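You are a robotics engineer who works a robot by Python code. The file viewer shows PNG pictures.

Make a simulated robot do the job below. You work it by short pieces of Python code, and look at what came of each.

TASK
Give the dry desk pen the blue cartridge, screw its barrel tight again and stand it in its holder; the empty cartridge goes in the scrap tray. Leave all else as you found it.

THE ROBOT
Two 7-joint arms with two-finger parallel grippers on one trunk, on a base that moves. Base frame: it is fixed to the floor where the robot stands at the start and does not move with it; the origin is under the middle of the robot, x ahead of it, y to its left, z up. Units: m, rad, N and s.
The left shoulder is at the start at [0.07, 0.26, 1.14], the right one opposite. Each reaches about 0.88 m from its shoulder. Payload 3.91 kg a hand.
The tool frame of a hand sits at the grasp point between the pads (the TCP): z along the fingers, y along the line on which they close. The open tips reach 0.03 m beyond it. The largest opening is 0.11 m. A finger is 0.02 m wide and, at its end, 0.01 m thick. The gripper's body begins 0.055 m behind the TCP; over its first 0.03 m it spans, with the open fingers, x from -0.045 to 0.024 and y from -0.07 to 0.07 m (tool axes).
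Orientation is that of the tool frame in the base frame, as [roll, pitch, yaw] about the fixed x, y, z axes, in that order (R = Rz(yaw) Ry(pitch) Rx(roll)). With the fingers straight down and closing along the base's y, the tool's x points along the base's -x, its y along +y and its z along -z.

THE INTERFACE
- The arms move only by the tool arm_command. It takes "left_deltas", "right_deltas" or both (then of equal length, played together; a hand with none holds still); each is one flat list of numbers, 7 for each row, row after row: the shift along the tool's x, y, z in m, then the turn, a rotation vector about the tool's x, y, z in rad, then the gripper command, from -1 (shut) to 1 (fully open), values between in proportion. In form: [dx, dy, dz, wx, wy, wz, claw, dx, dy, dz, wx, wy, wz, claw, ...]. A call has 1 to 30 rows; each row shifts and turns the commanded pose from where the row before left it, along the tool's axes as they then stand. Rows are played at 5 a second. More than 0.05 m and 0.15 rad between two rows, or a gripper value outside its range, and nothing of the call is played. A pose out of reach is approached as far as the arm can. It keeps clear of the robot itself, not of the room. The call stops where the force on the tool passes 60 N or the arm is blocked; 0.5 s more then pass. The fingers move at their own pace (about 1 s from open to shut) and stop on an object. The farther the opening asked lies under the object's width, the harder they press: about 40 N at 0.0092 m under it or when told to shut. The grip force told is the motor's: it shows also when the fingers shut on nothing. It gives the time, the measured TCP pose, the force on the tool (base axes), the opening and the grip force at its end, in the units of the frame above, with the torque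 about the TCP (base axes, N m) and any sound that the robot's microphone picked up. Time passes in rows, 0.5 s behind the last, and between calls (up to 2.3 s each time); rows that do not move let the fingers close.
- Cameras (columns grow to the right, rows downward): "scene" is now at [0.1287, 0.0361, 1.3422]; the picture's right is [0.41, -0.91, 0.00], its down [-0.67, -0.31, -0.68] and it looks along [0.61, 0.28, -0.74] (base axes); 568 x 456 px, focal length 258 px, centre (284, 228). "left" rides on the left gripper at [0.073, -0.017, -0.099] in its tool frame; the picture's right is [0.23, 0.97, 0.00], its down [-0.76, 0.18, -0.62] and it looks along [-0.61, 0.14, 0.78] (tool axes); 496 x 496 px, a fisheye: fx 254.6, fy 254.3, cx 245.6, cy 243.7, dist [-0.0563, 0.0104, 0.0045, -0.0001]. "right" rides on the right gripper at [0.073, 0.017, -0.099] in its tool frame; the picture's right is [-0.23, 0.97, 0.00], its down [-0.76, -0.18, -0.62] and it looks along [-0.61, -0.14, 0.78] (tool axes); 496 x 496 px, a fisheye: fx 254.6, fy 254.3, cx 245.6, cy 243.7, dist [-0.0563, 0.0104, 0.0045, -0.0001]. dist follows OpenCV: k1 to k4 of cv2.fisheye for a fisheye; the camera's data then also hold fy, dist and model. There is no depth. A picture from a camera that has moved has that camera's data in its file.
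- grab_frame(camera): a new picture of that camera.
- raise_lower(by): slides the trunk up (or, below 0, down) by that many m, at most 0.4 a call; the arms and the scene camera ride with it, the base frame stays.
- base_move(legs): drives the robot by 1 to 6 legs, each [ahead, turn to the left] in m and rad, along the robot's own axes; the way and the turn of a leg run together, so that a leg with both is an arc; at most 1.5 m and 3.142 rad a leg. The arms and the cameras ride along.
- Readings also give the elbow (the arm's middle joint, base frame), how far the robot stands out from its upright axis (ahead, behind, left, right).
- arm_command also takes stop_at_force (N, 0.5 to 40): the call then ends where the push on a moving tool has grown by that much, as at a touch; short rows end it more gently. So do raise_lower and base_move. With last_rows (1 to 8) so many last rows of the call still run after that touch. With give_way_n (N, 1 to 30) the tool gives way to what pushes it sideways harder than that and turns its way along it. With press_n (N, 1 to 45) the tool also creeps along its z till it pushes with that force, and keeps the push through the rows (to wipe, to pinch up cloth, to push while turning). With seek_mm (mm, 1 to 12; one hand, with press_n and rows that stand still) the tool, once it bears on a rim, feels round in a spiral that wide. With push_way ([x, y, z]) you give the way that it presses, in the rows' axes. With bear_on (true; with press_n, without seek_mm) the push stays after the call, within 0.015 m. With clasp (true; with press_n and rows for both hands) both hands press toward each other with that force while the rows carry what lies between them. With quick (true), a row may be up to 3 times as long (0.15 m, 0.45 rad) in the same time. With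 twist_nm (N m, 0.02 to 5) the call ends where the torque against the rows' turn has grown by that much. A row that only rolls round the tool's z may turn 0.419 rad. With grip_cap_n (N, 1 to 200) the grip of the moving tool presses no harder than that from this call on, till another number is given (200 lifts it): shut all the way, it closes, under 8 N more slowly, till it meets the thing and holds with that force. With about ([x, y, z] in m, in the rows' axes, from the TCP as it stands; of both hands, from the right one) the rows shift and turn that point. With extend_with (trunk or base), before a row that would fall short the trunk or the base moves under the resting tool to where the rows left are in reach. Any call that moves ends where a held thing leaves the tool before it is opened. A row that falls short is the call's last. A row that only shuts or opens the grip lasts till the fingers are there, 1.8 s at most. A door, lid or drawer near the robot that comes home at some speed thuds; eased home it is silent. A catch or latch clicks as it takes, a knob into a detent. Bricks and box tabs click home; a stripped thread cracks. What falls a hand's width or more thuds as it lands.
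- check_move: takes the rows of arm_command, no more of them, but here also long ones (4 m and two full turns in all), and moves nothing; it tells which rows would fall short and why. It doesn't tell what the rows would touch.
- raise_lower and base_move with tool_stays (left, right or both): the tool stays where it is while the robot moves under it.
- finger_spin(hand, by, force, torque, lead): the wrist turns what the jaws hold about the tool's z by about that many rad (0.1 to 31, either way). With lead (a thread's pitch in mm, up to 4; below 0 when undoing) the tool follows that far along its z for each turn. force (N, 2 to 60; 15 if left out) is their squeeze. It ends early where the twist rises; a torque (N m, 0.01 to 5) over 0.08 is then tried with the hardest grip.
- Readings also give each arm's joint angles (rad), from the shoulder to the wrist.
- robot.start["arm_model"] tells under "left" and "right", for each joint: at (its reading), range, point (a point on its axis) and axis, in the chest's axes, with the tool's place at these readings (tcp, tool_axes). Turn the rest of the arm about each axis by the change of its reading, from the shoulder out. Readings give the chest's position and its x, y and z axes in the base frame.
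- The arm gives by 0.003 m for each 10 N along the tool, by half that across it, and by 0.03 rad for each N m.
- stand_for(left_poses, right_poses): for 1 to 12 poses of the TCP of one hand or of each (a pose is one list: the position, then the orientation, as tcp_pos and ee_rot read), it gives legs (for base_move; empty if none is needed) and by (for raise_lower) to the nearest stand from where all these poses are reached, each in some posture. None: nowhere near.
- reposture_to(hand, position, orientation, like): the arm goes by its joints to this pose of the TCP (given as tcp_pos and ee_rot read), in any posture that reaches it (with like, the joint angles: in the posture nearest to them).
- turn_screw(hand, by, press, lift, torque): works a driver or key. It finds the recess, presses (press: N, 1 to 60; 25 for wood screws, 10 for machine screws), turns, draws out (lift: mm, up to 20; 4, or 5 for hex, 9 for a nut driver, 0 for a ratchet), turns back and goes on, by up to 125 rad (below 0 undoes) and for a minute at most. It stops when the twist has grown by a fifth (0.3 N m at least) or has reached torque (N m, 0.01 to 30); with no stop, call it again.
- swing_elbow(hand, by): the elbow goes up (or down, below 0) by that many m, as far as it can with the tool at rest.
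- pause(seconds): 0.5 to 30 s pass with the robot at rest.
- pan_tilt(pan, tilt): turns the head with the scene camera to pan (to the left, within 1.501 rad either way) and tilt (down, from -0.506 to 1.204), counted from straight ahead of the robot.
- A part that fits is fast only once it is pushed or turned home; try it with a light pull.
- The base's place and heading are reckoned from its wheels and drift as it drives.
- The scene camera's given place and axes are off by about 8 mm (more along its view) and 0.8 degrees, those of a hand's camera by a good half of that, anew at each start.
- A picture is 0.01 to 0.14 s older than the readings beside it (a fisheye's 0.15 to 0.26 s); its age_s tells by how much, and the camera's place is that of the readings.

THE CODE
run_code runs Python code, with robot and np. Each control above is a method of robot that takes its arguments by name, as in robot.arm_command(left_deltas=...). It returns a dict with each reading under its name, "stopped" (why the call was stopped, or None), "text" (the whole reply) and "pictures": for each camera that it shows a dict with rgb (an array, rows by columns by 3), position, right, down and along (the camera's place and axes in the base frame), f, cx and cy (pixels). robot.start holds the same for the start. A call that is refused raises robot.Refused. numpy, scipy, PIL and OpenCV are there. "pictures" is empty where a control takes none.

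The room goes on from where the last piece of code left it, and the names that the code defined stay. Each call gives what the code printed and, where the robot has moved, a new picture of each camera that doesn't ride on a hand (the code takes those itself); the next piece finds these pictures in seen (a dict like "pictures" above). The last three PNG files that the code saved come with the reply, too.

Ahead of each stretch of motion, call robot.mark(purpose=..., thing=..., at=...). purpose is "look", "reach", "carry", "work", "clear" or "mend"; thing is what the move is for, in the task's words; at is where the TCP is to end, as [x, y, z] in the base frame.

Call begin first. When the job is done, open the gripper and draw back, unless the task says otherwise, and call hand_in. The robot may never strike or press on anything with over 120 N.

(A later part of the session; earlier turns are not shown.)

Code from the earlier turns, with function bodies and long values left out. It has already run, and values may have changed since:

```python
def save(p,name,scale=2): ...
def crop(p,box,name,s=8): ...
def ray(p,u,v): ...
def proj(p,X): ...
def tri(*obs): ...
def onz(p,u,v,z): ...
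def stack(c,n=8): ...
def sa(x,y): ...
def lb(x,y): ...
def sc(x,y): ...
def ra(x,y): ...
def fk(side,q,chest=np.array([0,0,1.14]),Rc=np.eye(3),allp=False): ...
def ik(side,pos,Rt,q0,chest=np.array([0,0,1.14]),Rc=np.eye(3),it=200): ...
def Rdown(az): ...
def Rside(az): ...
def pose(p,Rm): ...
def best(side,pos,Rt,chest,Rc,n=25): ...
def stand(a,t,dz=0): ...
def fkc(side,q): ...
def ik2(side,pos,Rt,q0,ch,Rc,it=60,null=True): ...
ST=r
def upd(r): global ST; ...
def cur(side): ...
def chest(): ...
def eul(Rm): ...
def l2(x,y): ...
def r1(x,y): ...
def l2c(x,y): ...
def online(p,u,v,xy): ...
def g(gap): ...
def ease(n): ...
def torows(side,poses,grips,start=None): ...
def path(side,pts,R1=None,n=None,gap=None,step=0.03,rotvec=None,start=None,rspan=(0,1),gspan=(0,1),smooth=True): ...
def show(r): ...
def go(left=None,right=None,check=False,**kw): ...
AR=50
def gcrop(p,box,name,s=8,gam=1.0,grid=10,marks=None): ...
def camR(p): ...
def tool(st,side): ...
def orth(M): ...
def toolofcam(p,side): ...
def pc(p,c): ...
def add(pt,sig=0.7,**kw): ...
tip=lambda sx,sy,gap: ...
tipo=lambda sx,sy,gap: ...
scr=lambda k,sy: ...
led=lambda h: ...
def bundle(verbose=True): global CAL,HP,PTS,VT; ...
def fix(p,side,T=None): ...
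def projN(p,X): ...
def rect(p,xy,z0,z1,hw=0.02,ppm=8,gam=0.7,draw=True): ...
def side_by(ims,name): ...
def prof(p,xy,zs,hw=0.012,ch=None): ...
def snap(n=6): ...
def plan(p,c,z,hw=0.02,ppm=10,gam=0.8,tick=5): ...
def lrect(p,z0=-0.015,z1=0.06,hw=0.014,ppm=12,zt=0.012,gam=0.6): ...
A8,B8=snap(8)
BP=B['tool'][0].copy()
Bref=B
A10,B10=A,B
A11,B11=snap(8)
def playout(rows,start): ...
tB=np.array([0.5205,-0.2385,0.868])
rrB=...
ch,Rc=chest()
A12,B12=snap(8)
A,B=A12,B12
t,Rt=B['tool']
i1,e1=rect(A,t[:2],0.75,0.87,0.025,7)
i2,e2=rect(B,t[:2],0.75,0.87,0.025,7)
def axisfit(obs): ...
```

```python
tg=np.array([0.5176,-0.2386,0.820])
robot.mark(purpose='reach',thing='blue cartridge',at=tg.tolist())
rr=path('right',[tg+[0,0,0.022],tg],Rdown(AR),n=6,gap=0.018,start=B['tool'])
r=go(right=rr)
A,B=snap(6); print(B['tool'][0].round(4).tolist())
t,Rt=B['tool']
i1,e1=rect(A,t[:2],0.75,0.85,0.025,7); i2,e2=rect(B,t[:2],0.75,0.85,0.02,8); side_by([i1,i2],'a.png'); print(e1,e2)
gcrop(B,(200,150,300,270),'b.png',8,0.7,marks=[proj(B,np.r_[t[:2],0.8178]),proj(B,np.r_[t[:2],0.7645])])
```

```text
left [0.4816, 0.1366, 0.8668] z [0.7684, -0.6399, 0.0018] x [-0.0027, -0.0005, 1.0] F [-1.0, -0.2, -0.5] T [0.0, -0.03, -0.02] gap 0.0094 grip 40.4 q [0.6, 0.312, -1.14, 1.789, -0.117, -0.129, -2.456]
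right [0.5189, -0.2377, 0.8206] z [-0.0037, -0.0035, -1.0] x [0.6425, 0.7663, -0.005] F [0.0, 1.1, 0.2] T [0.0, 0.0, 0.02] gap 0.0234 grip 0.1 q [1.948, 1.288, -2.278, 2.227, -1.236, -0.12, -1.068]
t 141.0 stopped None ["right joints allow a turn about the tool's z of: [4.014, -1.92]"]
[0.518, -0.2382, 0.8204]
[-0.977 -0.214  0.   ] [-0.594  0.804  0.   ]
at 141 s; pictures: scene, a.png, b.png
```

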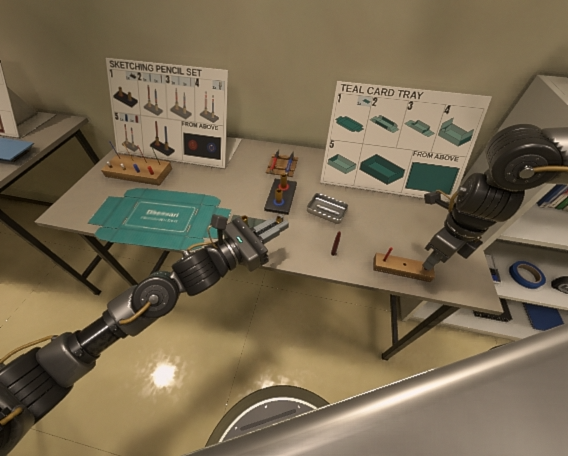

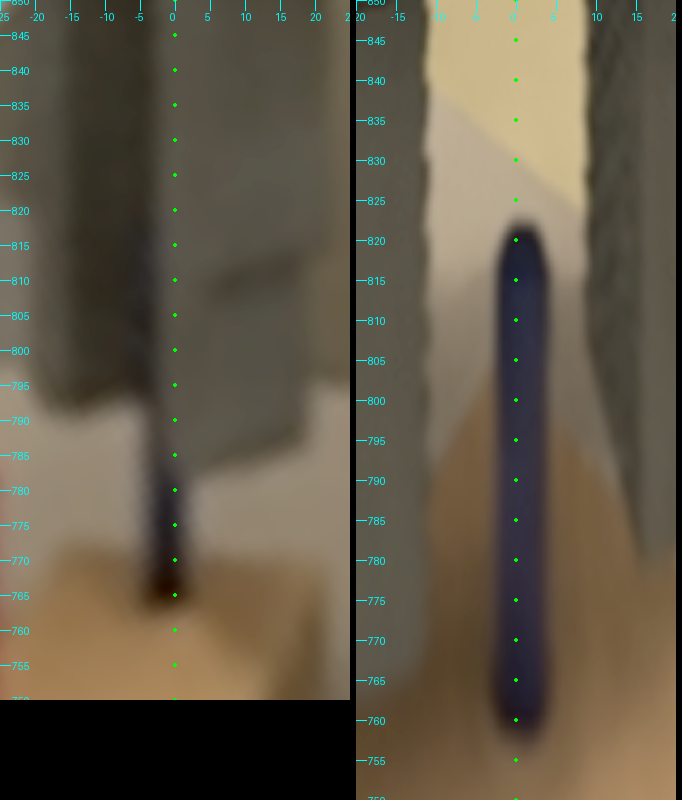

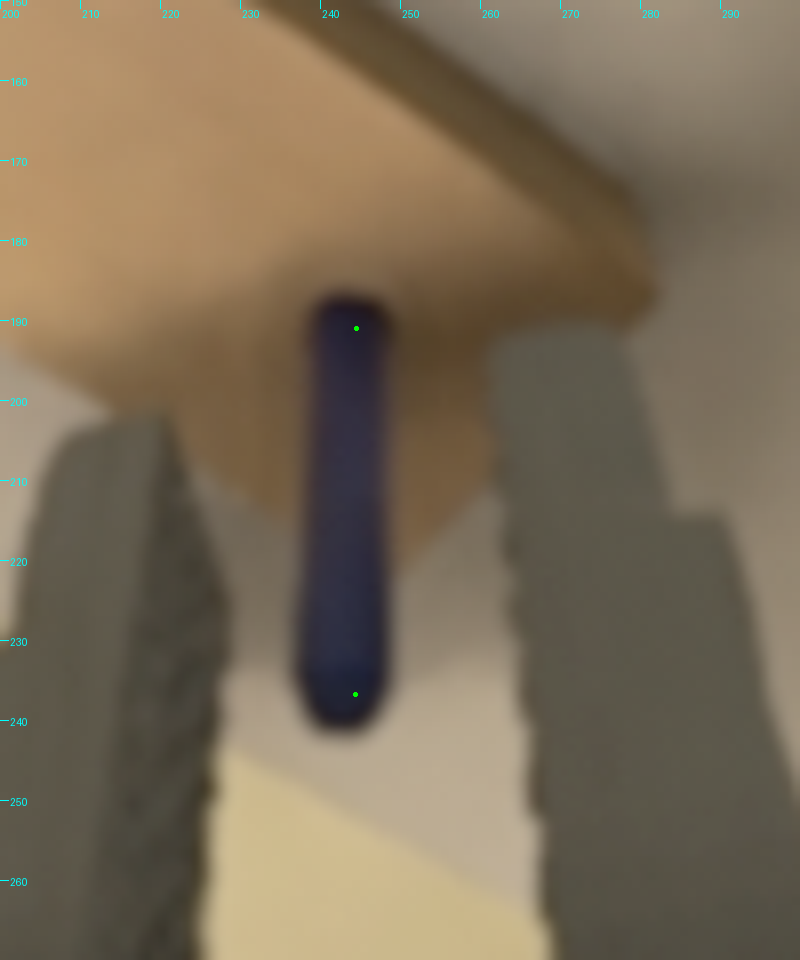

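```python
robot.mark(purpose='reach',thing='blue cartridge',at=t.tolist())
r=go(right=[[0,0,0,0,0,0,-1]],grip_cap_n=18)
A,B=snap(3); t,Rt=B['tool']; tl,Rl=A['tool']
NP=tl+Rl@np.array([0.0245,0,0.012]); print(NP,t)
tg=NP+[0,0,0.076+0.008]
rr=path('right',[t+[0,0,0.018],t+[0,0,0.036],[0.530,-0.215,0.898],[0.540,-0.16,0.935],[0.525,-0.03,0.975],[0.497,0.098,0.989],[NP[0],NP[1]-0.002,0.984],tg],Rdown(AR),n=28,start=B['tool'])
print(np.abs(rr).max(0)); go(right=rr,check=True)
for p,Rm in playout(rr,B['tool']): print((p+0.076*Rm[:,2]).round(4).tolist())
```

```text
left [0.4816, 0.1365, 0.8668] z [0.7671, -0.6415, 0.0029] x [-0.0047, -0.0011, 1.0] F [0.1, -0.2, -0.9] T [0.02, 0.0, -0.01] gap 0.0094 grip 39.5 q [0.6, 0.312, -1.14, 1.789, -0.117, -0.129, -2.456]
right [0.519, -0.2377, 0.8191] z [-0.0012, 0.001, -1.0] x [0.6425, 0.7663, 0.0] F [-0.1, 0.3, -0.5] T [-0.01, 0.0, 0.02] gap 0.0062 grip 17.7 q [1.946, 1.29, -2.278, 2.232, -1.236, -0.127, -1.065]
t 142.0 stopped None ["right joints allow a turn about the tool's z of: [4.014, -1.92]"]
[0.491 0.129 0.891] [ 0.519 -0.238  0.82 ]
[0.015 0.016 0.013 0.    0.    0.    1.   ]
every row is in reach
[0.5186, -0.2376, 0.7526]
[0.5186, -0.2376, 0.763]
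[0.5186, -0.2376, 0.7749]
[0.5192, -0.2366, 0.7874]
[0.5225, -0.2309, 0.8006]
[0.5273, -0.2217, 0.8139]
[0.531, -0.2113, 0.8259]
[0.5346, -0.1982, 0.8372]
[0.5379, -0.182, 0.8477]
[0.5398, -0.1645, 0.8569]
[0.5396, -0.1466, 0.8648]
[0.5384, -0.1277, 0.8724]
[0.5363, -0.1078, 0.8794]
[0.5337, -0.0875, 0.8858]
[0.5307, -0.0669, 0.8914]
[0.5275, -0.0465, 0.896]
[0.5244, -0.0266, 0.8995]
[0.521, -0.0072, 0.9027]
[0.5171, 0.0118, 0.9056]
[0.513, 0.03, 0.9081]
[0.5089, 0.0474, 0.9101]
[0.5049, 0.0638, 0.9116]
[0.5013, 0.0791, 0.9126]
[0.4981, 0.0931, 0.913]
[0.4949, 0.1068, 0.9126]
[0.4918, 0.12, 0.9107]
[0.4906, 0.1268, 0.9078]
[0.4906, 0.1287, 0.8988]
at 142 s; pictures: scene
```

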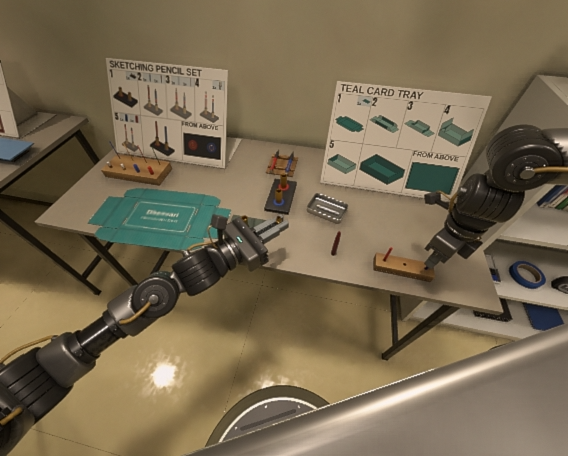

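```python
robot.mark(purpose='carry',thing='blue cartridge',at=tg.tolist())
r=go(right=rr)
A13,B13=snap(8); A,B=A13,B13; print(A['tool'][0].round(4).tolist(),B['tool'][0].round(4).tolist())
t,Rt=B['tool']; tl,Rl=A['tool']; NP=tl+Rl@np.array([0.0245,0,0.012])
i2,e2=rect(B,NP[:2],0.86,0.99,0.015,8); side_by([lrect(A,0.005,0.09,0.015,12)[0],i2],'a.png'); gcrop(B,(220,150,270,215),'b.png',14,0.6); gcrop(B11,(220,150,270,215),'c.png',14,0.6)
```

```text
left [0.4819, 0.1367, 0.8667] z [0.7684, -0.6399, 0.0019] x [-0.0028, -0.0004, 1.0] F [1.1, 0.0, -0.2] T [0.03, -0.01, -0.01] gap 0.0094 grip 39.8 q [0.602, 0.314, -1.14, 1.791, -0.117, -0.129, -2.454]
right [0.4899, 0.1285, 0.9729] z [-0.0025, -0.0005, -1.0] x [0.6425, 0.7663, -0.002] F [0.2, 0.2, -0.5] T [0.02, 0.0, 0.0] gap 0.0062 grip 17.4 q [2.059, 0.274, -1.955, 1.862, -1.204, 0.382, -0.382]
t 148.0 stopped None ["right joints allow a turn about the tool's z of: [3.316, -2.793]"]
[0.4818, 0.1366, 0.8662] [0.4906, 0.1288, 0.9737]
at 148 s; pictures: scene, a.png, b.png, c.png
```

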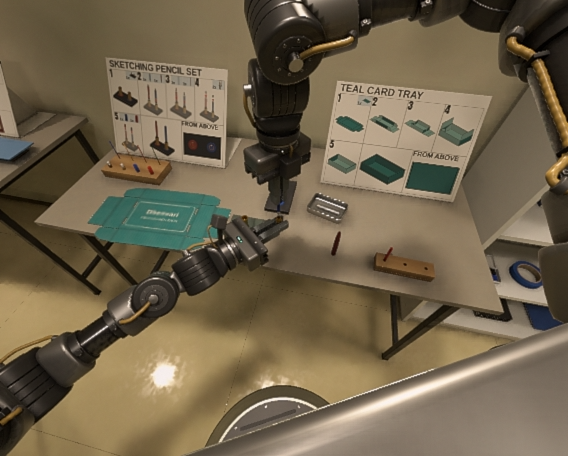

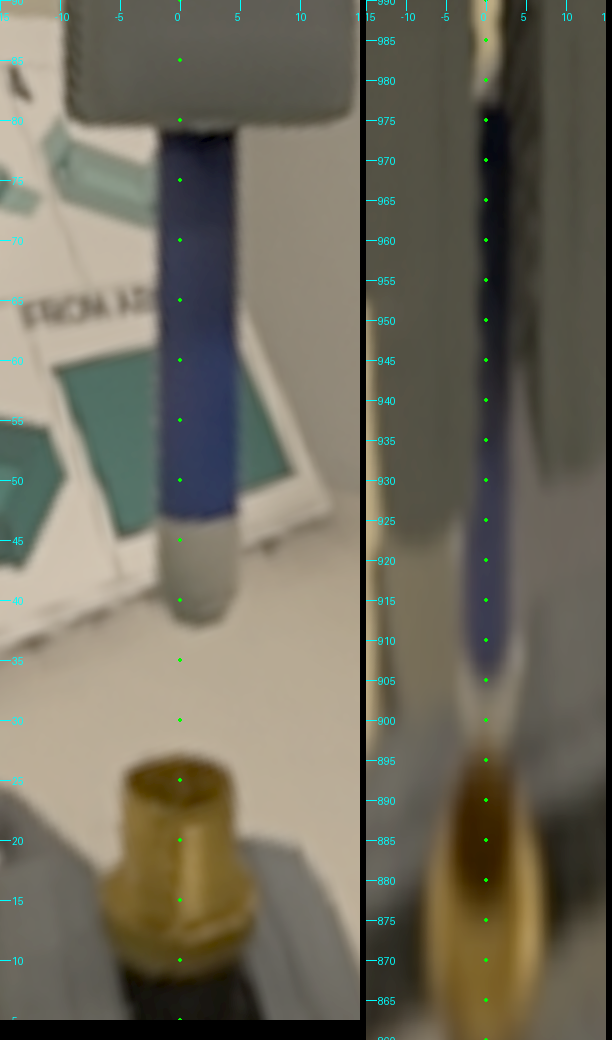

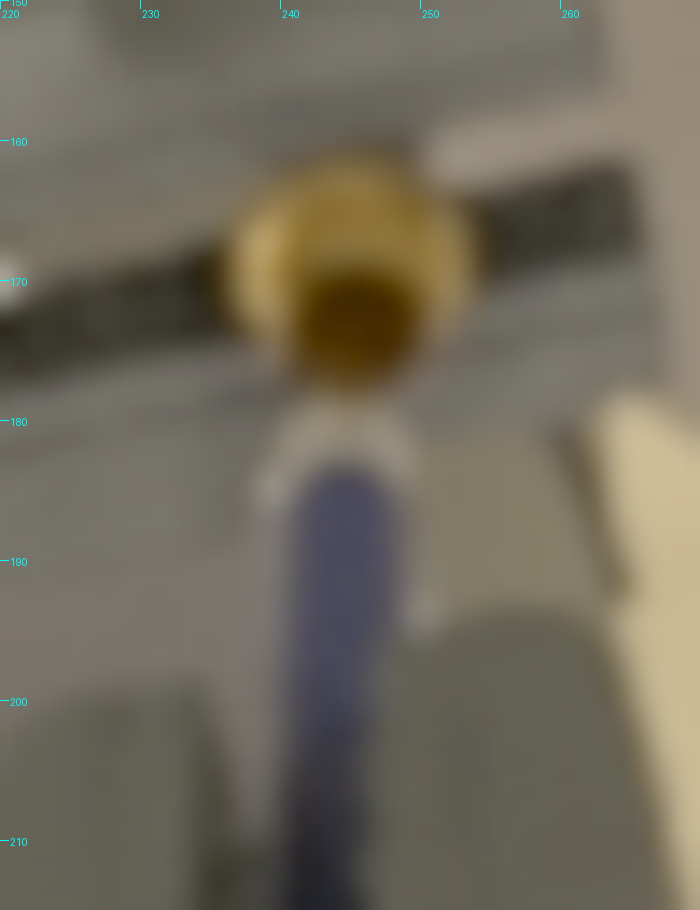

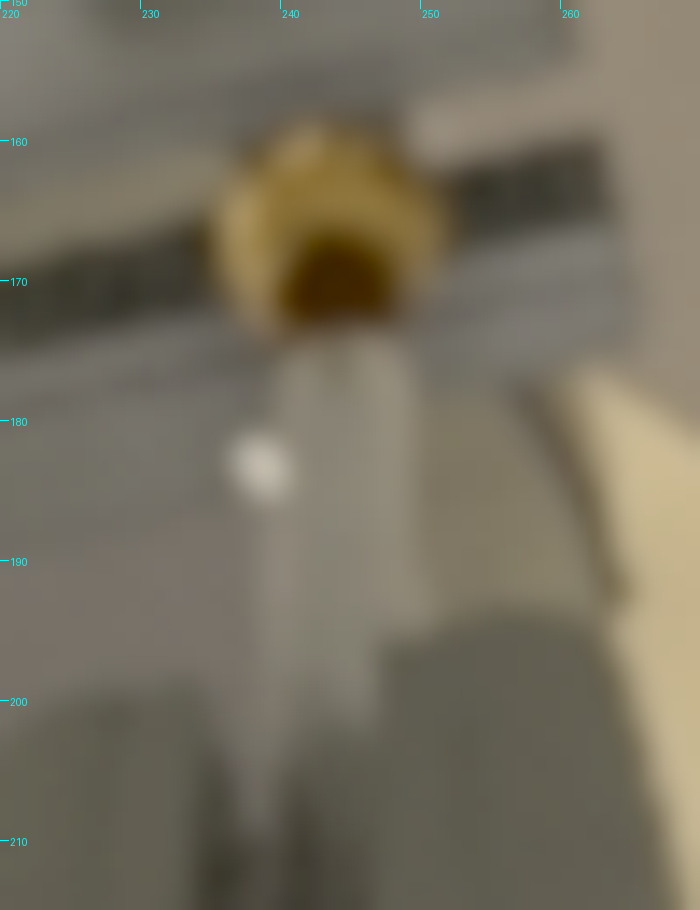

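```python
zz=np.array([0.1953,0.741,-0.6425]);xx=np.array([0.1651,0.621,0.7663])
Bt=fix(B13,'right',(np.array([0.6714,-0.0051,0.8025]),orth(np.c_[xx,np.cross(zz,xx),zz])))
a_,b_=onz(Bt,245.3,177,0.745),onz(Bt,257,266.5,0.745); print('old length',np.linalg.norm(a_-b_))
print('old top',onz(B11,244,224,0.977))
q=lrect(A)[1]
print(prof(q,[0.012,0],np.arange(0.044,0.078,0.006),0.009)[0]); print(prof(q,[0.012,0],[0.021,0.023],0.009)[0])
e1=np.array([-0.763,-0.647]); e2=np.array([-0.594,0.805])
off=np.linalg.solve(np.array([e1,e2]),[0.00165,0.0002]); print(off)
tg=t-np.r_[off,0.011]
robot.mark(purpose='carry',thing='blue cartridge',at=tg.tolist())
rr=path('right',[tg],None,n=3,start=B['tool'])
r=go(right=rr)
A,B=snap(8); print(A['tool'][0].round(4).tolist(),B['tool'][0].round(4).tolist())
t,Rt=B['tool']; tl,Rl=A['tool']; NP=tl+Rl@np.array([0.0245,0,0.012])
i2,e2=rect(B,NP[:2],0.86,0.99,0.015,8); side_by([lrect(A,0.005,0.09,0.015,12)[0],i2],'a.png'); gcrop(B,(220,150,270,215),'b.png',14,0.6)
```

```text
old length 0.07353271380820917
old top [0.493 0.13  0.977]
[[ 0.044  2.5    8.875]
 [ 0.05  -1.25  12.125]
 [ 0.056 -0.812 16.25 ]
 [ 0.062  1.5    6.875]
 [ 0.068  1.5    6.875]
 [ 0.074  1.5    6.875]]
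[[ 0.021 -0.063  9.5  ]
 [ 0.023 -0.063  9.5  ]]
[-0.001 -0.001]
left [0.4817, 0.1367, 0.8668] z [0.7678, -0.6407, 0.0025] x [-0.0037, -0.0006, 1.0] F [-0.3, 0.4, -0.2] T [0.0, -0.01, 0.02] gap 0.0094 grip 39.8 q [0.602, 0.314, -1.14, 1.791, -0.117, -0.129, -2.454]
right [0.4916, 0.1284, 0.9631] z [-0.0025, -0.0005, -1.0] x [0.6425, 0.7663, -0.002] F [-0.1, -0.5, 0.4] T [-0.01, 0.0, 0.01] gap 0.0062 grip 17.5 q [2.037, 0.272, -1.963, 1.861, -1.197, 0.358, -0.384]
t 148.9 stopped None ["right joints allow a turn about the tool's z of: [3.316, -2.793]"]
[0.4817, 0.1366, 0.8663] [0.4922, 0.1281, 0.963]
at 149 s; pictures: scene, a.png, b.png
```

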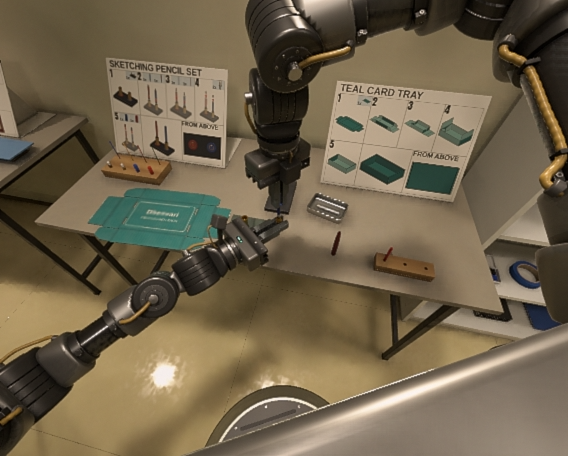

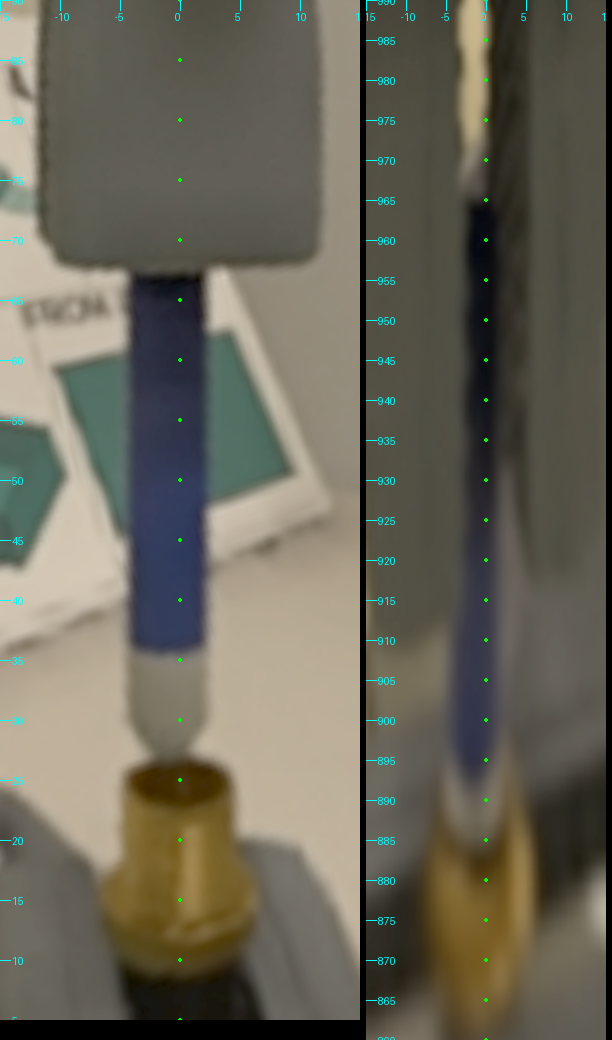

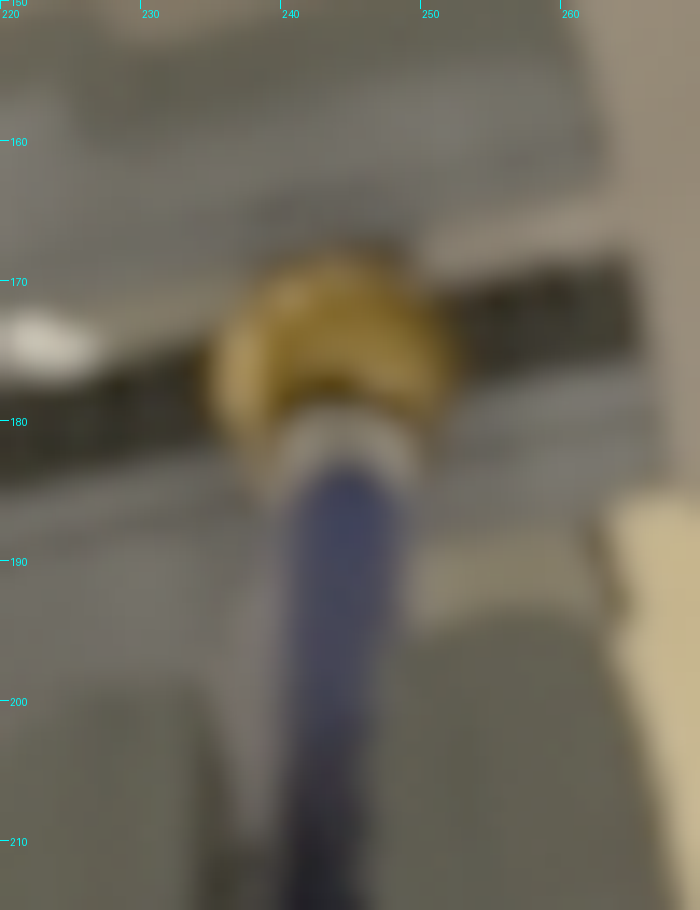

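```python
e1=np.array([-0.763,-0.647]); e2=np.array([-0.594,0.805])
off=np.linalg.solve(np.array([e1,e2]),[-0.0009,-0.0006]); print(off)
zs=[0.002,0.004,0.007,0.010,0.013,0.016,0.018,0.020,0.022,0.024,0.026,0.028]
rr=torows('right',[(t-np.r_[off,z],Rt) for z in zs],[-1]*len(zs),(t,Rt))
robot.mark(purpose='work',thing='blue cartridge',at=(t-np.r_[off,0.0255]).tolist())
z0=t[2]
r=go(right=rr,stop_at_force=4)
A,B=snap(6); print(A['tool'][0].round(4).tolist(),B['tool'][0].round(4).tolist(),z0-B['tool'][0][2])
t,Rt=B['tool']; tl,Rl=A['tool']; NP=tl+Rl@np.array([0.0245,0,0.012])
i2,e2=rect(B,NP[:2],0.86,0.99,0.015,8); side_by([lrect(A,0.005,0.09,0.015,12)[0],i2],'a.png')
```

```text
[0.001 0.   ]
left [0.4819, 0.1367, 0.8664] z [0.7677, -0.6408, 0.0047] x [-0.0058, 0.0005, 1.0] F [1.0, 0.2, 1.0] T [-0.02, -0.02, -0.01] gap 0.0094 grip 39.8 q [0.6, 0.312, -1.14, 1.787, -0.117, -0.126, -2.456]
right [0.492, 0.1287, 0.9473] z [-0.0025, -0.0005, -1.0] x [0.6425, 0.7663, -0.002] F [-0.4, 0.1, -1.6] T [-0.01, 0.01, -0.01] gap 0.0062 grip 17.3 q [2.007, 0.271, -1.97, 1.866, -1.187, 0.325, -0.379]
t 151.0 stopped stopped in row 8 (right hand): the force on the tool changed by as much as was asked; the commanded pose now lies on the row's line, as far along as the tool got ["right joints allow a turn about the tool's z of: [3.316, -2.793]", "stopped in row 8 (right hand): the force on the tool changed by as much as was asked; the commanded pose now lies on the row's line, as far along as the tool got"]
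[0.4823, 0.1373, 0.8667] [0.4919, 0.1292, 0.9474] 0.015573564818152974
at 151 s; pictures: scene, a.png
```

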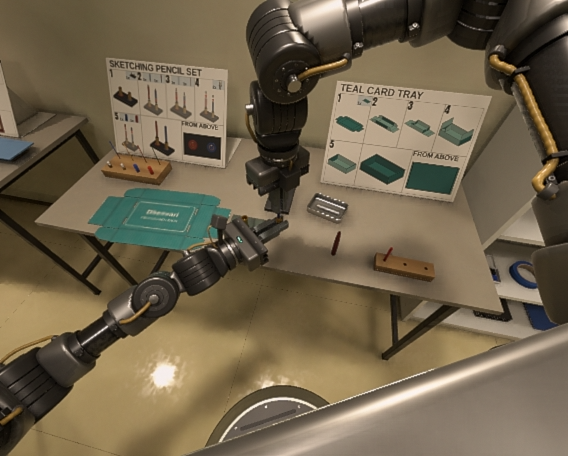

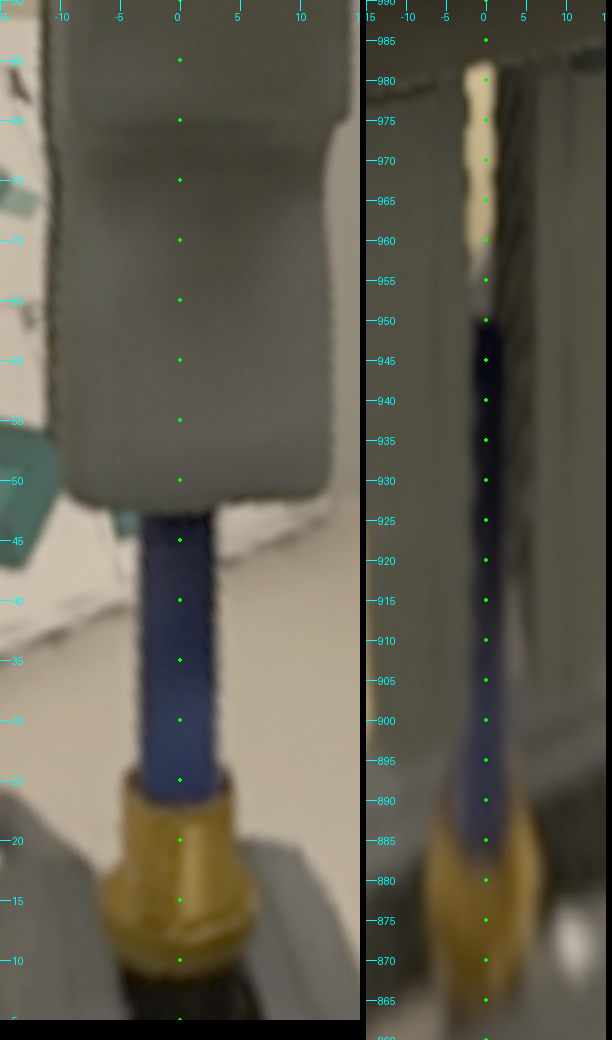

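```python
d0=B['tool'][0][2]-A['tool'][0][2]
robot.mark(purpose='work',thing='blue cartridge',at=(t-[0,0,0.010]).tolist())
r=go(right=[[0,0,0.0018,0,0,0,-1]]*11,stop_at_force=24,grip_cap_n=28)
A,B=snap(6); print(A['tool'][0].round(4).tolist(),B['tool'][0].round(4).tolist(),d0-(B['tool'][0][2]-A['tool'][0][2]))
t,Rt=B['tool']; tl,Rl=A['tool']; NP=tl+Rl@np.array([0.0245,0,0.012])
i2,e2=rect(B,NP[:2],0.86,0.99,0.015,8); side_by([lrect(A,0.005,0.09,0.015,12)[0],i2],'a.png')
```

```text
left [0.4822, 0.1363, 0.8601] z [0.7691, -0.6391, -0.0067] x [0.0046, -0.005, 1.0] F [2.1, 2.5, -17.8] T [0.12, 0.18, 0.03] gap 0.0094 grip 40.4 q [0.599, 0.314, -1.143, 1.78, -0.119, -0.129, -2.456]
right [0.4914, 0.1293, 0.9346] z [-0.0031, -0.0013, -1.0] x [0.6433, 0.7656, -0.003] F [-2.1, -1.3, 17.7] T [-0.14, 0.09, -0.03] gap 0.0062 grip 24.3 q [1.981, 0.269, -1.977, 1.861, -1.18, 0.3, -0.38]
t 153.5 stopped None ["right joints allow a turn about the tool's z of: [3.316, -2.793]", 'heard: snap']
[0.4819, 0.1371, 0.8601] [0.4922, 0.1298, 0.9348] 0.005976691836700798
at 154 s; pictures: scene, a.png
```

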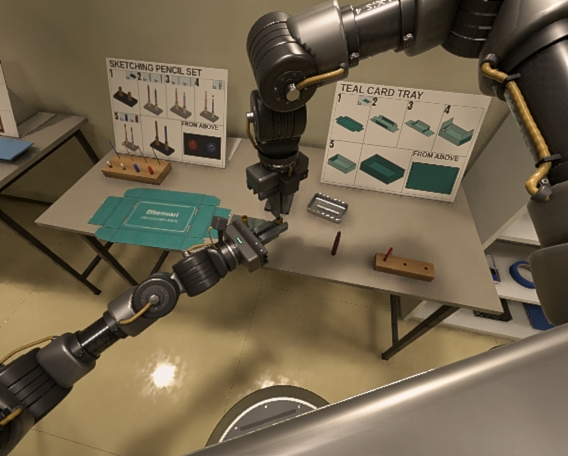

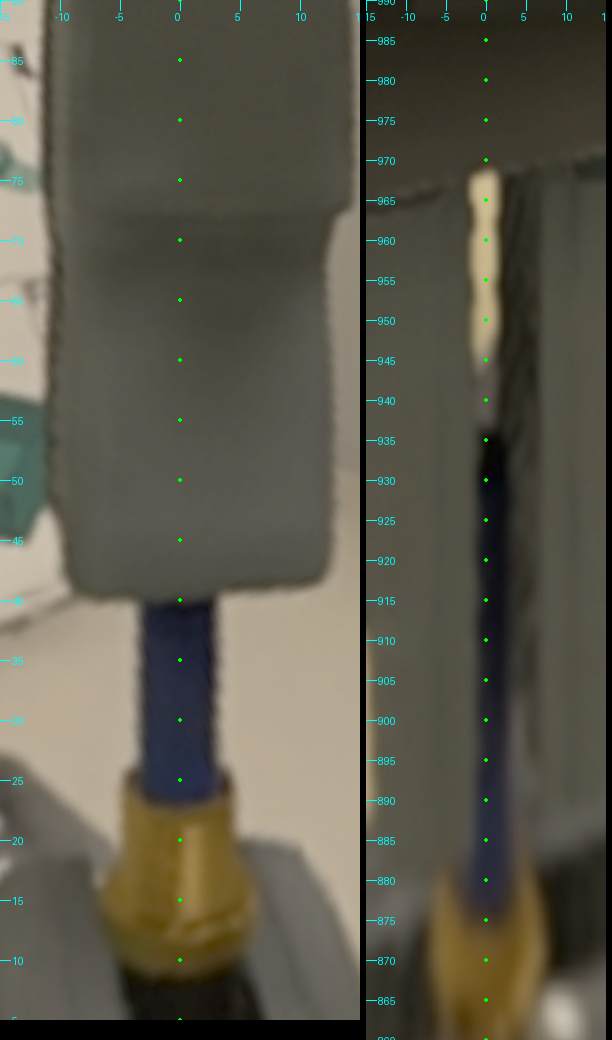

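```python
robot.mark(purpose='clear',thing='blue cartridge',at=(t+[0,0,0.007]).tolist())
r=go(right=[[0,0,-0.005,0,0,0,-1],[0,0,-0.005,0,0,0,-1],[0,0,-0.0035,0,0,0,-1],[0,0,0,0,0,0,g(0.026)]])
```

```text
left [0.4816, 0.1365, 0.8662] z [0.767, -0.6416, 0.0047] x [-0.0058, 0.0004, 1.0] F [-0.2, 0.5, -0.2] T [0.05, -0.01, 0.01] gap 0.0094 grip 40.3 q [0.6, 0.312, -1.14, 1.787, -0.117, -0.126, -2.456]
right [0.4915, 0.1288, 0.9414] z [0.0021, -0.0031, -1.0] x [0.6425, 0.7663, -0.001] F [-0.1, 0.3, -0.2] T [-0.01, -0.02, -0.02] gap 0.0265 grip 0.1 q [1.991, 0.271, -1.97, 1.868, -1.187, 0.307, -0.375]
t 154.8 stopped None ["right joints allow a turn about the tool's z of: [3.316, -2.793]"]
at 155 s; pictures: scene
```

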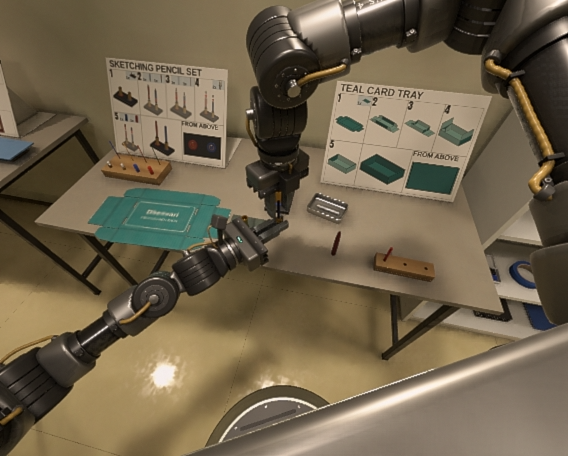

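```python
upd(robot.grab_frame(camera='left'))
A,B=snap(8); print(A['tool'][0].round(4).tolist(),B['tool'][0].round(4).tolist())
t,Rt=B['tool']; tl,Rl=A['tool']; NP=tl+Rl@np.array([0.0245,0,0.012])
i2,e2=rect(B,NP[:2],0.86,0.97,0.015,8); i3,_=rect(B10,B10['tool'][0][:2],0.86,0.97,0.015,8); side_by([lrect(A,0.005,0.09,0.015,10)[0],i2,i3],'a.png')
i1,e1=rect(A,BP[:2],0.73,0.845,0.02,7); i2,e2=rect(B,BP[:2],0.73,0.845,0.02,7); side_by([i1,i2],'b.png'); print(BP,e1,e2)
```

```text
[0.4818, 0.1372, 0.8658] [0.4916, 0.1298, 0.9412]
[ 0.528 -0.013  0.801] [-0.902 -0.432  0.   ] [-0.988  0.154  0.   ]
at 155 s; pictures: a.png, b.png
```

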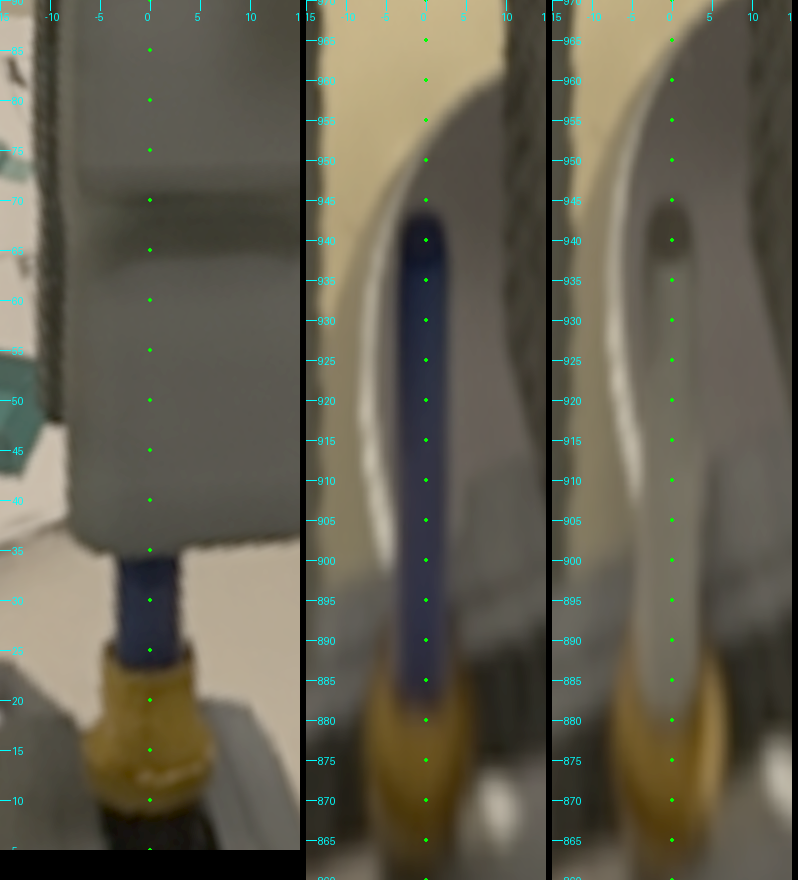

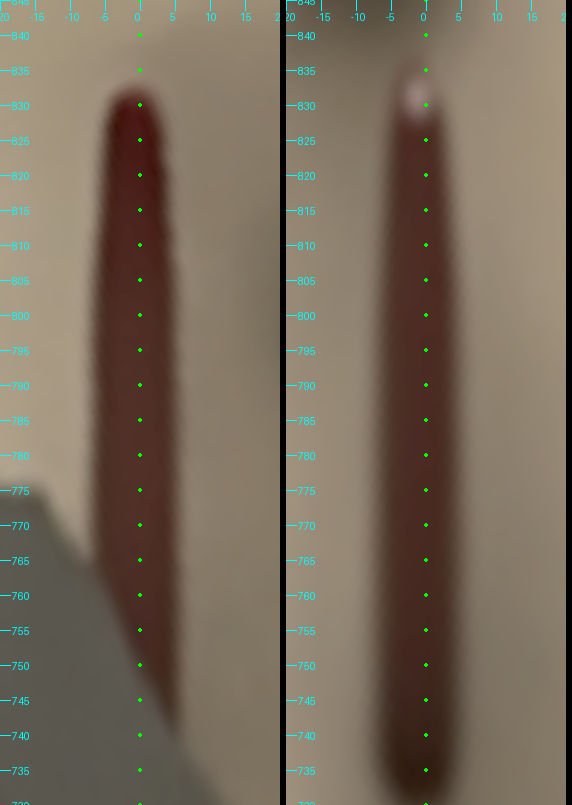

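```python
tg=np.array([0.5280,-0.0127,0.8015])
robot.mark(purpose='reach',thing='barrel',at=tg.tolist())
rr=path('right',[t+[0,0,0.022],t+[0,-0.003,0.042],[0.502,0.085,0.986],[0.521,0.018,0.945],[0.528,-0.0127,0.888],[0.528,-0.0127,0.84],[0.528,-0.0127,0.812],tg],Rdown(AR),n=22,start=B['tool'],gap=0.026)
r=go(right=rr)
```

```text
left [0.482, 0.1368, 0.8655] z [0.7678, -0.6407, 0.0019] x [-0.0028, -0.0003, 1.0] F [0.7, 0.1, -0.9] T [0.01, 0.02, 0.01] gap 0.0094 grip 39.4 q [0.597, 0.312, -1.141, 1.78, -0.115, -0.12, -2.461]
right [0.528, -0.0141, 0.8012] z [0.0006, -0.0018, -1.0] x [0.6425, 0.7663, -0.001] F [-0.3, -0.4, 0.3] T [0.07, 0.02, 0.02] gap 0.0265 grip 0.1 q [1.749, 0.609, -2.152, 2.009, -1.077, -0.061, -0.609]
t 159.6 stopped None ["right joints allow a turn about the tool's z of: [3.665, -2.443]"]
at 160 s; pictures: scene
```

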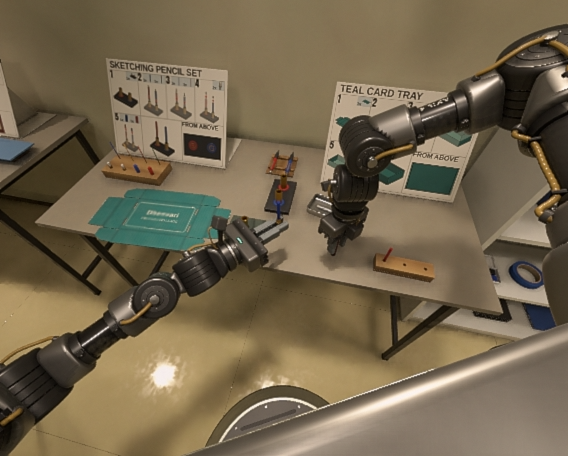

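```python
def fresh(n=6):
    r=robot.grab_frame(camera='left'); upd(r); return snap(n)
A,B=fresh(8); print(A['tool'][0].round(4).tolist(),B['tool'][0].round(4).tolist(),B['tool'][1][:,2])
t,Rt=B['tool']
side_by([lrect(A,0.005,0.09,0.012,10)[0],lrect(A8,0.005,0.09,0.012,10)[0]],'a.png')
i2,e2=rect(B,t[:2],0.72,0.85,0.018,7); i3,_=rect(Bref,Bref['tool'][0][:2],0.72,0.85,0.018,7); side_by([i2,i3],'b.png'); print(Bref['tool'][0])
A14=A
```

```text
[0.4815, 0.1374, 0.8654] [0.528, -0.0137, 0.8019] [ 0.001 -0.002 -1.   ]
[ 0.528 -0.013  0.801]
at 160 s; pictures: a.png, b.png
```

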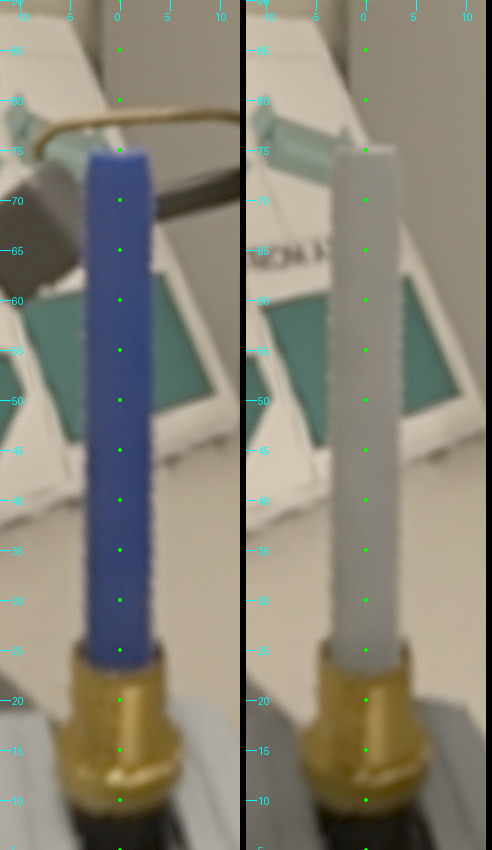

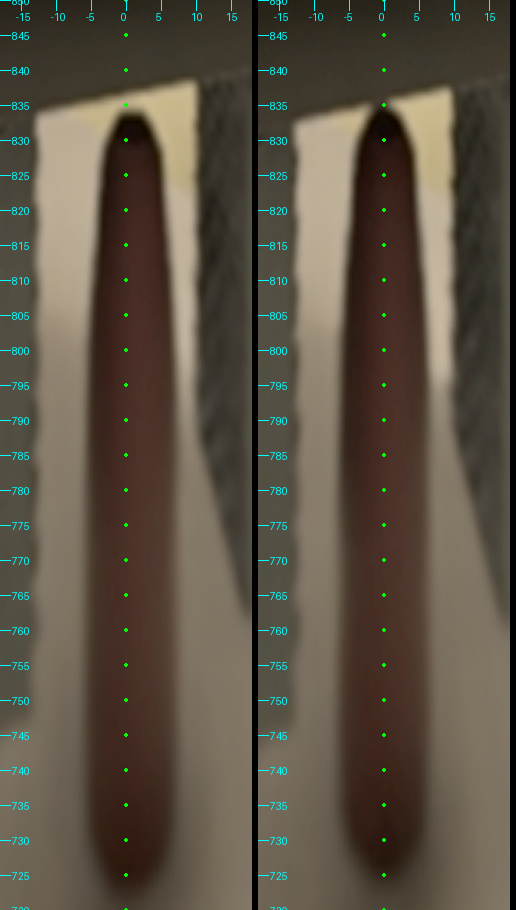

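```python
robot.mark(purpose='reach',thing='barrel',at=t.tolist())
r=go(right=[[0.0003,-0.0007,0,0,0,0,g(0.02)],[0,0,0,0,0,0,-1]],grip_cap_n=18)
A,B=snap(2); t,Rt=B['tool']; tl,Rl=A['tool']
CT=tl+Rl@np.array([0.075,0,0.012]); print(CT)
tg=CT+[0,0,0.0625+0.005]
rr=path('right',[t+[0,0,0.02],t+[0,0,0.07],[0.523,0.01,0.95],[0.507,0.07,1.012],[0.494,0.115,1.021],[CT[0],CT[1]-0.001,1.016],tg],Rdown(AR),n=21,start=B['tool'])
print(np.abs(rr).max(0))
for p,Rm in playout(rr,B['tool'])[-9:]: print((p+0.0625*Rm[:,2]).round(4).tolist())
assert 0.011<ST['right_finger_gap']<0.014
robot.mark(purpose='carry',thing='barrel',at=tg.tolist())
r=go(right=rr)
```

```text
left [0.4818, 0.1369, 0.8658] z [0.7678, -0.6407, 0.0018] x [-0.0028, -0.0005, 1.0] F [-0.3, 0.1, -0.2] T [0.01, -0.02, -0.01] gap 0.0094 grip 40.2 q [0.597, 0.312, -1.141, 1.782, -0.115, -0.12, -2.461]
right [0.5275, -0.0124, 0.802] z [0.0006, -0.0018, -1.0] x [0.6425, 0.7663, -0.001] F [-1.1, 0.4, 1.4] T [-0.02, -0.03, -0.04] gap 0.0128 grip 15.3 q [1.749, 0.607, -2.15, 2.011, -1.079, -0.061, -0.607]
t 161.4 stopped None ["right joints allow a turn about the tool's z of: [3.665, -2.443]"]
[0.49  0.13  0.941]
[0.008 0.012 0.018 0.    0.    0.    1.   ]
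[0.5152, 0.0401, 0.9292]
[0.5114, 0.054, 0.941]
[0.5076, 0.0677, 0.9486]
[0.5037, 0.0814, 0.9531]
[0.4996, 0.0955, 0.9564]
[0.4958, 0.1085, 0.9582]
[0.4926, 0.12, 0.9579]
[0.4903, 0.1286, 0.9537]
[0.4903, 0.1297, 0.9457]
left [0.4818, 0.1369, 0.8658] z [0.7652, -0.6438, 0.0019] x [-0.0028, -0.0004, 1.0] F [-0.1, -0.2, -0.9] T [-0.02, 0.0, -0.01] gap 0.0094 grip 40.0 q [0.599, 0.312, -1.14, 1.785, -0.117, -0.124, -2.457]
right [0.4888, 0.1291, 1.0083] z [0.0006, -0.0018, -1.0] x [0.641, 0.7675, -0.001] F [0.9, 0.0, 0.2] T [0.02, 0.04, -0.02] gap 0.0128 grip 15.5 q [2.15, 0.265, -1.979, 1.854, -1.182, 0.469, -0.387]
t 166.1 stopped None ["right joints allow a turn about the tool's z of: [3.316, -2.793]"]
at 166 s; pictures: scene
```

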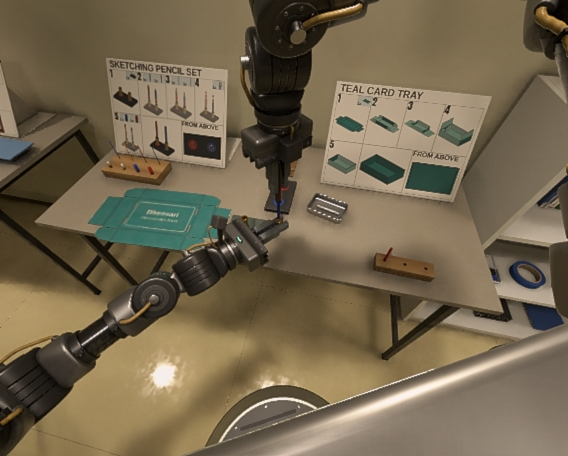

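```python
A,B=fresh(8); print(A['tool'][0].round(4).tolist(),B['tool'][0].round(4).tolist(),B['tool'][1][:,2])
t,Rt=B['tool']; tl,Rl=A['tool']; CT=tl+Rl@np.array([0.075,0,0.012])
i2,e2=rect(B,CT[:2],0.86,1.05,0.015,6); side_by([lrect(A,0.01,0.125,0.015,10)[0],i2],'a.png'); gcrop(B,(215,145,275,215),'b.png',12,0.6)
q=lrect(A)[1]
print(prof(q,[0.012,0],np.arange(0.083,0.109,0.005),0.010)[0]); print(prof(q,[0.012,0],[0.03,0.035,0.04,0.065,0.07],0.006)[0])
```

```text
[0.4813, 0.1374, 0.8657] [0.4895, 0.1287, 1.0085] [-0.    -0.002 -1.   ]
[[ 0.083 -0.188 13.25 ]
 [ 0.088 -0.188 13.25 ]
 [ 0.093 -0.188 13.5  ]
 [ 0.098 -0.188 13.5  ]
 [ 0.103 -0.188 13.75 ]
 [ 0.108 -0.188 13.5  ]]
[[ 0.03  -0.125  6.875]
 [ 0.035 -0.063  6.75 ]
 [ 0.04  -0.187  7.   ]
 [ 0.065 -0.187  6.75 ]
 [ 0.07  -0.187  6.75 ]]
at 166 s; pictures: a.png, b.png
```

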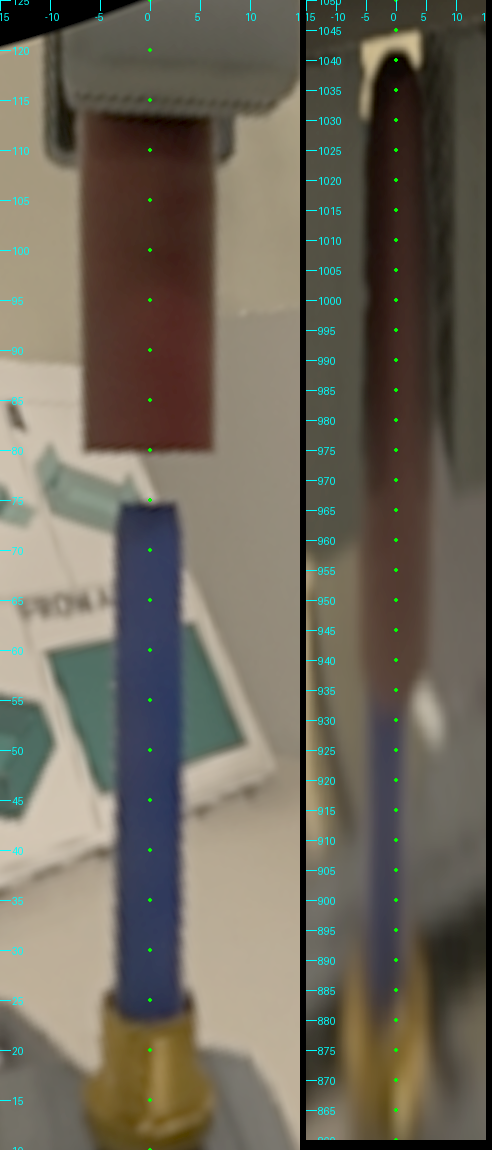

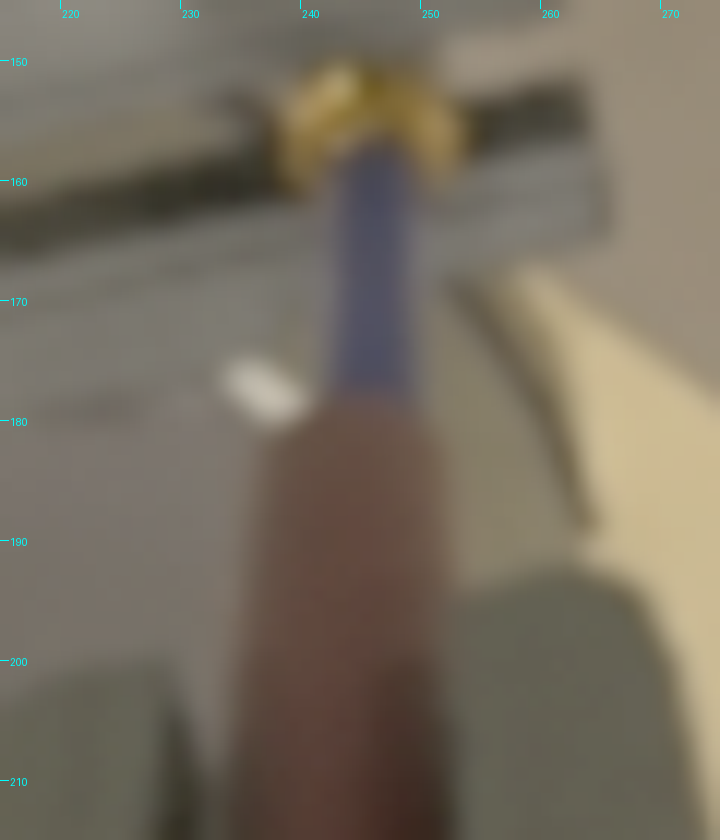

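```python
e1=np.array([-0.763,-0.647]); e2=np.array([-0.594,0.805])
off=np.linalg.solve(np.array([e1,e2]),[0.0,0.0010]); print(off)
ax=Rl[:,0]
zs=[0.002,0.005,0.009,0.014,0.019,0.024,0.029,0.034,0.039,0.044,0.049,0.0525]
rr=torows('right',[(t-np.r_[off,0]-z*ax,Rt) for z in zs],[-1]*len(zs),(t,Rt))
robot.mark(purpose='carry',thing='barrel',at=(t-np.r_[off,0.0525]).tolist())
r=go(right=rr,stop_at_force=3)
```

```text
[-0.001  0.001]
left [0.4818, 0.1369, 0.8658] z [0.7672, -0.6415, 0.0012] x [-0.0018, -0.0003, 1.0] F [0.3, 0.5, -0.3] T [0.02, 0.01, -0.01] gap 0.0094 grip 40.3 q [0.6, 0.312, -1.14, 1.785, -0.117, -0.124, -2.457]
right [0.4907, 0.1268, 0.9554] z [0.0006, -0.0018, -1.0] x [0.6425, 0.7663, -0.001] F [0.2, 0.1, 0.1] T [-0.01, -0.01, 0.02] gap 0.0128 grip 16.0 q [2.047, 0.264, -2.007, 1.874, -1.147, 0.353, -0.367]
t 168.9 stopped None ["right joints allow a turn about the tool's z of: [3.316, -2.793]"]
at 169 s; pictures: scene
```

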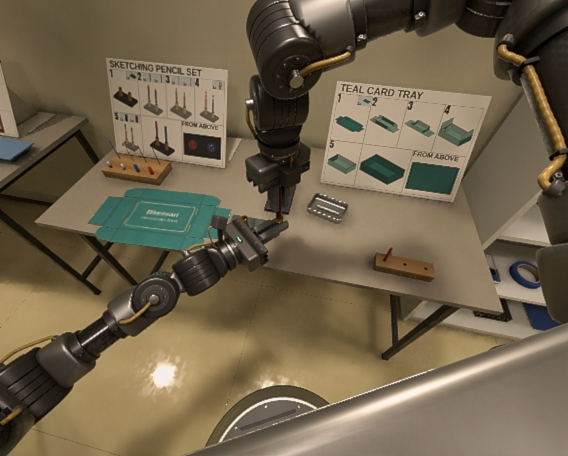

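```python
A,B=fresh(8); print(A['tool'][0].round(4).tolist(),B['tool'][0].round(4).tolist(),B['tool'][1][:,2])
t,Rt=B['tool']; tl,Rl=A['tool']; NP=tl+Rl@np.array([0.0245,0,0.012])
i2,e2=rect(B,NP[:2],0.85,0.94,0.015,8); side_by([lrect(A,0.005,0.065,0.015,12)[0],i2],'a.png'); gcrop(B,(220,155,270,205),'b.png',14,0.6)
q=lrect(A)[1]
print(prof(q,[0.012,0],np.arange(0.030,0.052,0.005),0.010)[0]); print(prof(q,[0.012,0],[0.021,0.023],0.007)[0])
```

```text
[0.4814, 0.1375, 0.8657] [0.4906, 0.1271, 0.9559] [ 0.    -0.001 -1.   ]
[[ 0.03   0.688 13.   ]
 [ 0.035  0.688 13.   ]
 [ 0.04   0.625 13.375]
 [ 0.045  0.563 13.25 ]
 [ 0.05  -1.062 17.   ]]
[[ 0.021 -0.063  9.5  ]
 [ 0.023 -0.063  9.5  ]]
at 169 s; pictures: a.png, b.png
```

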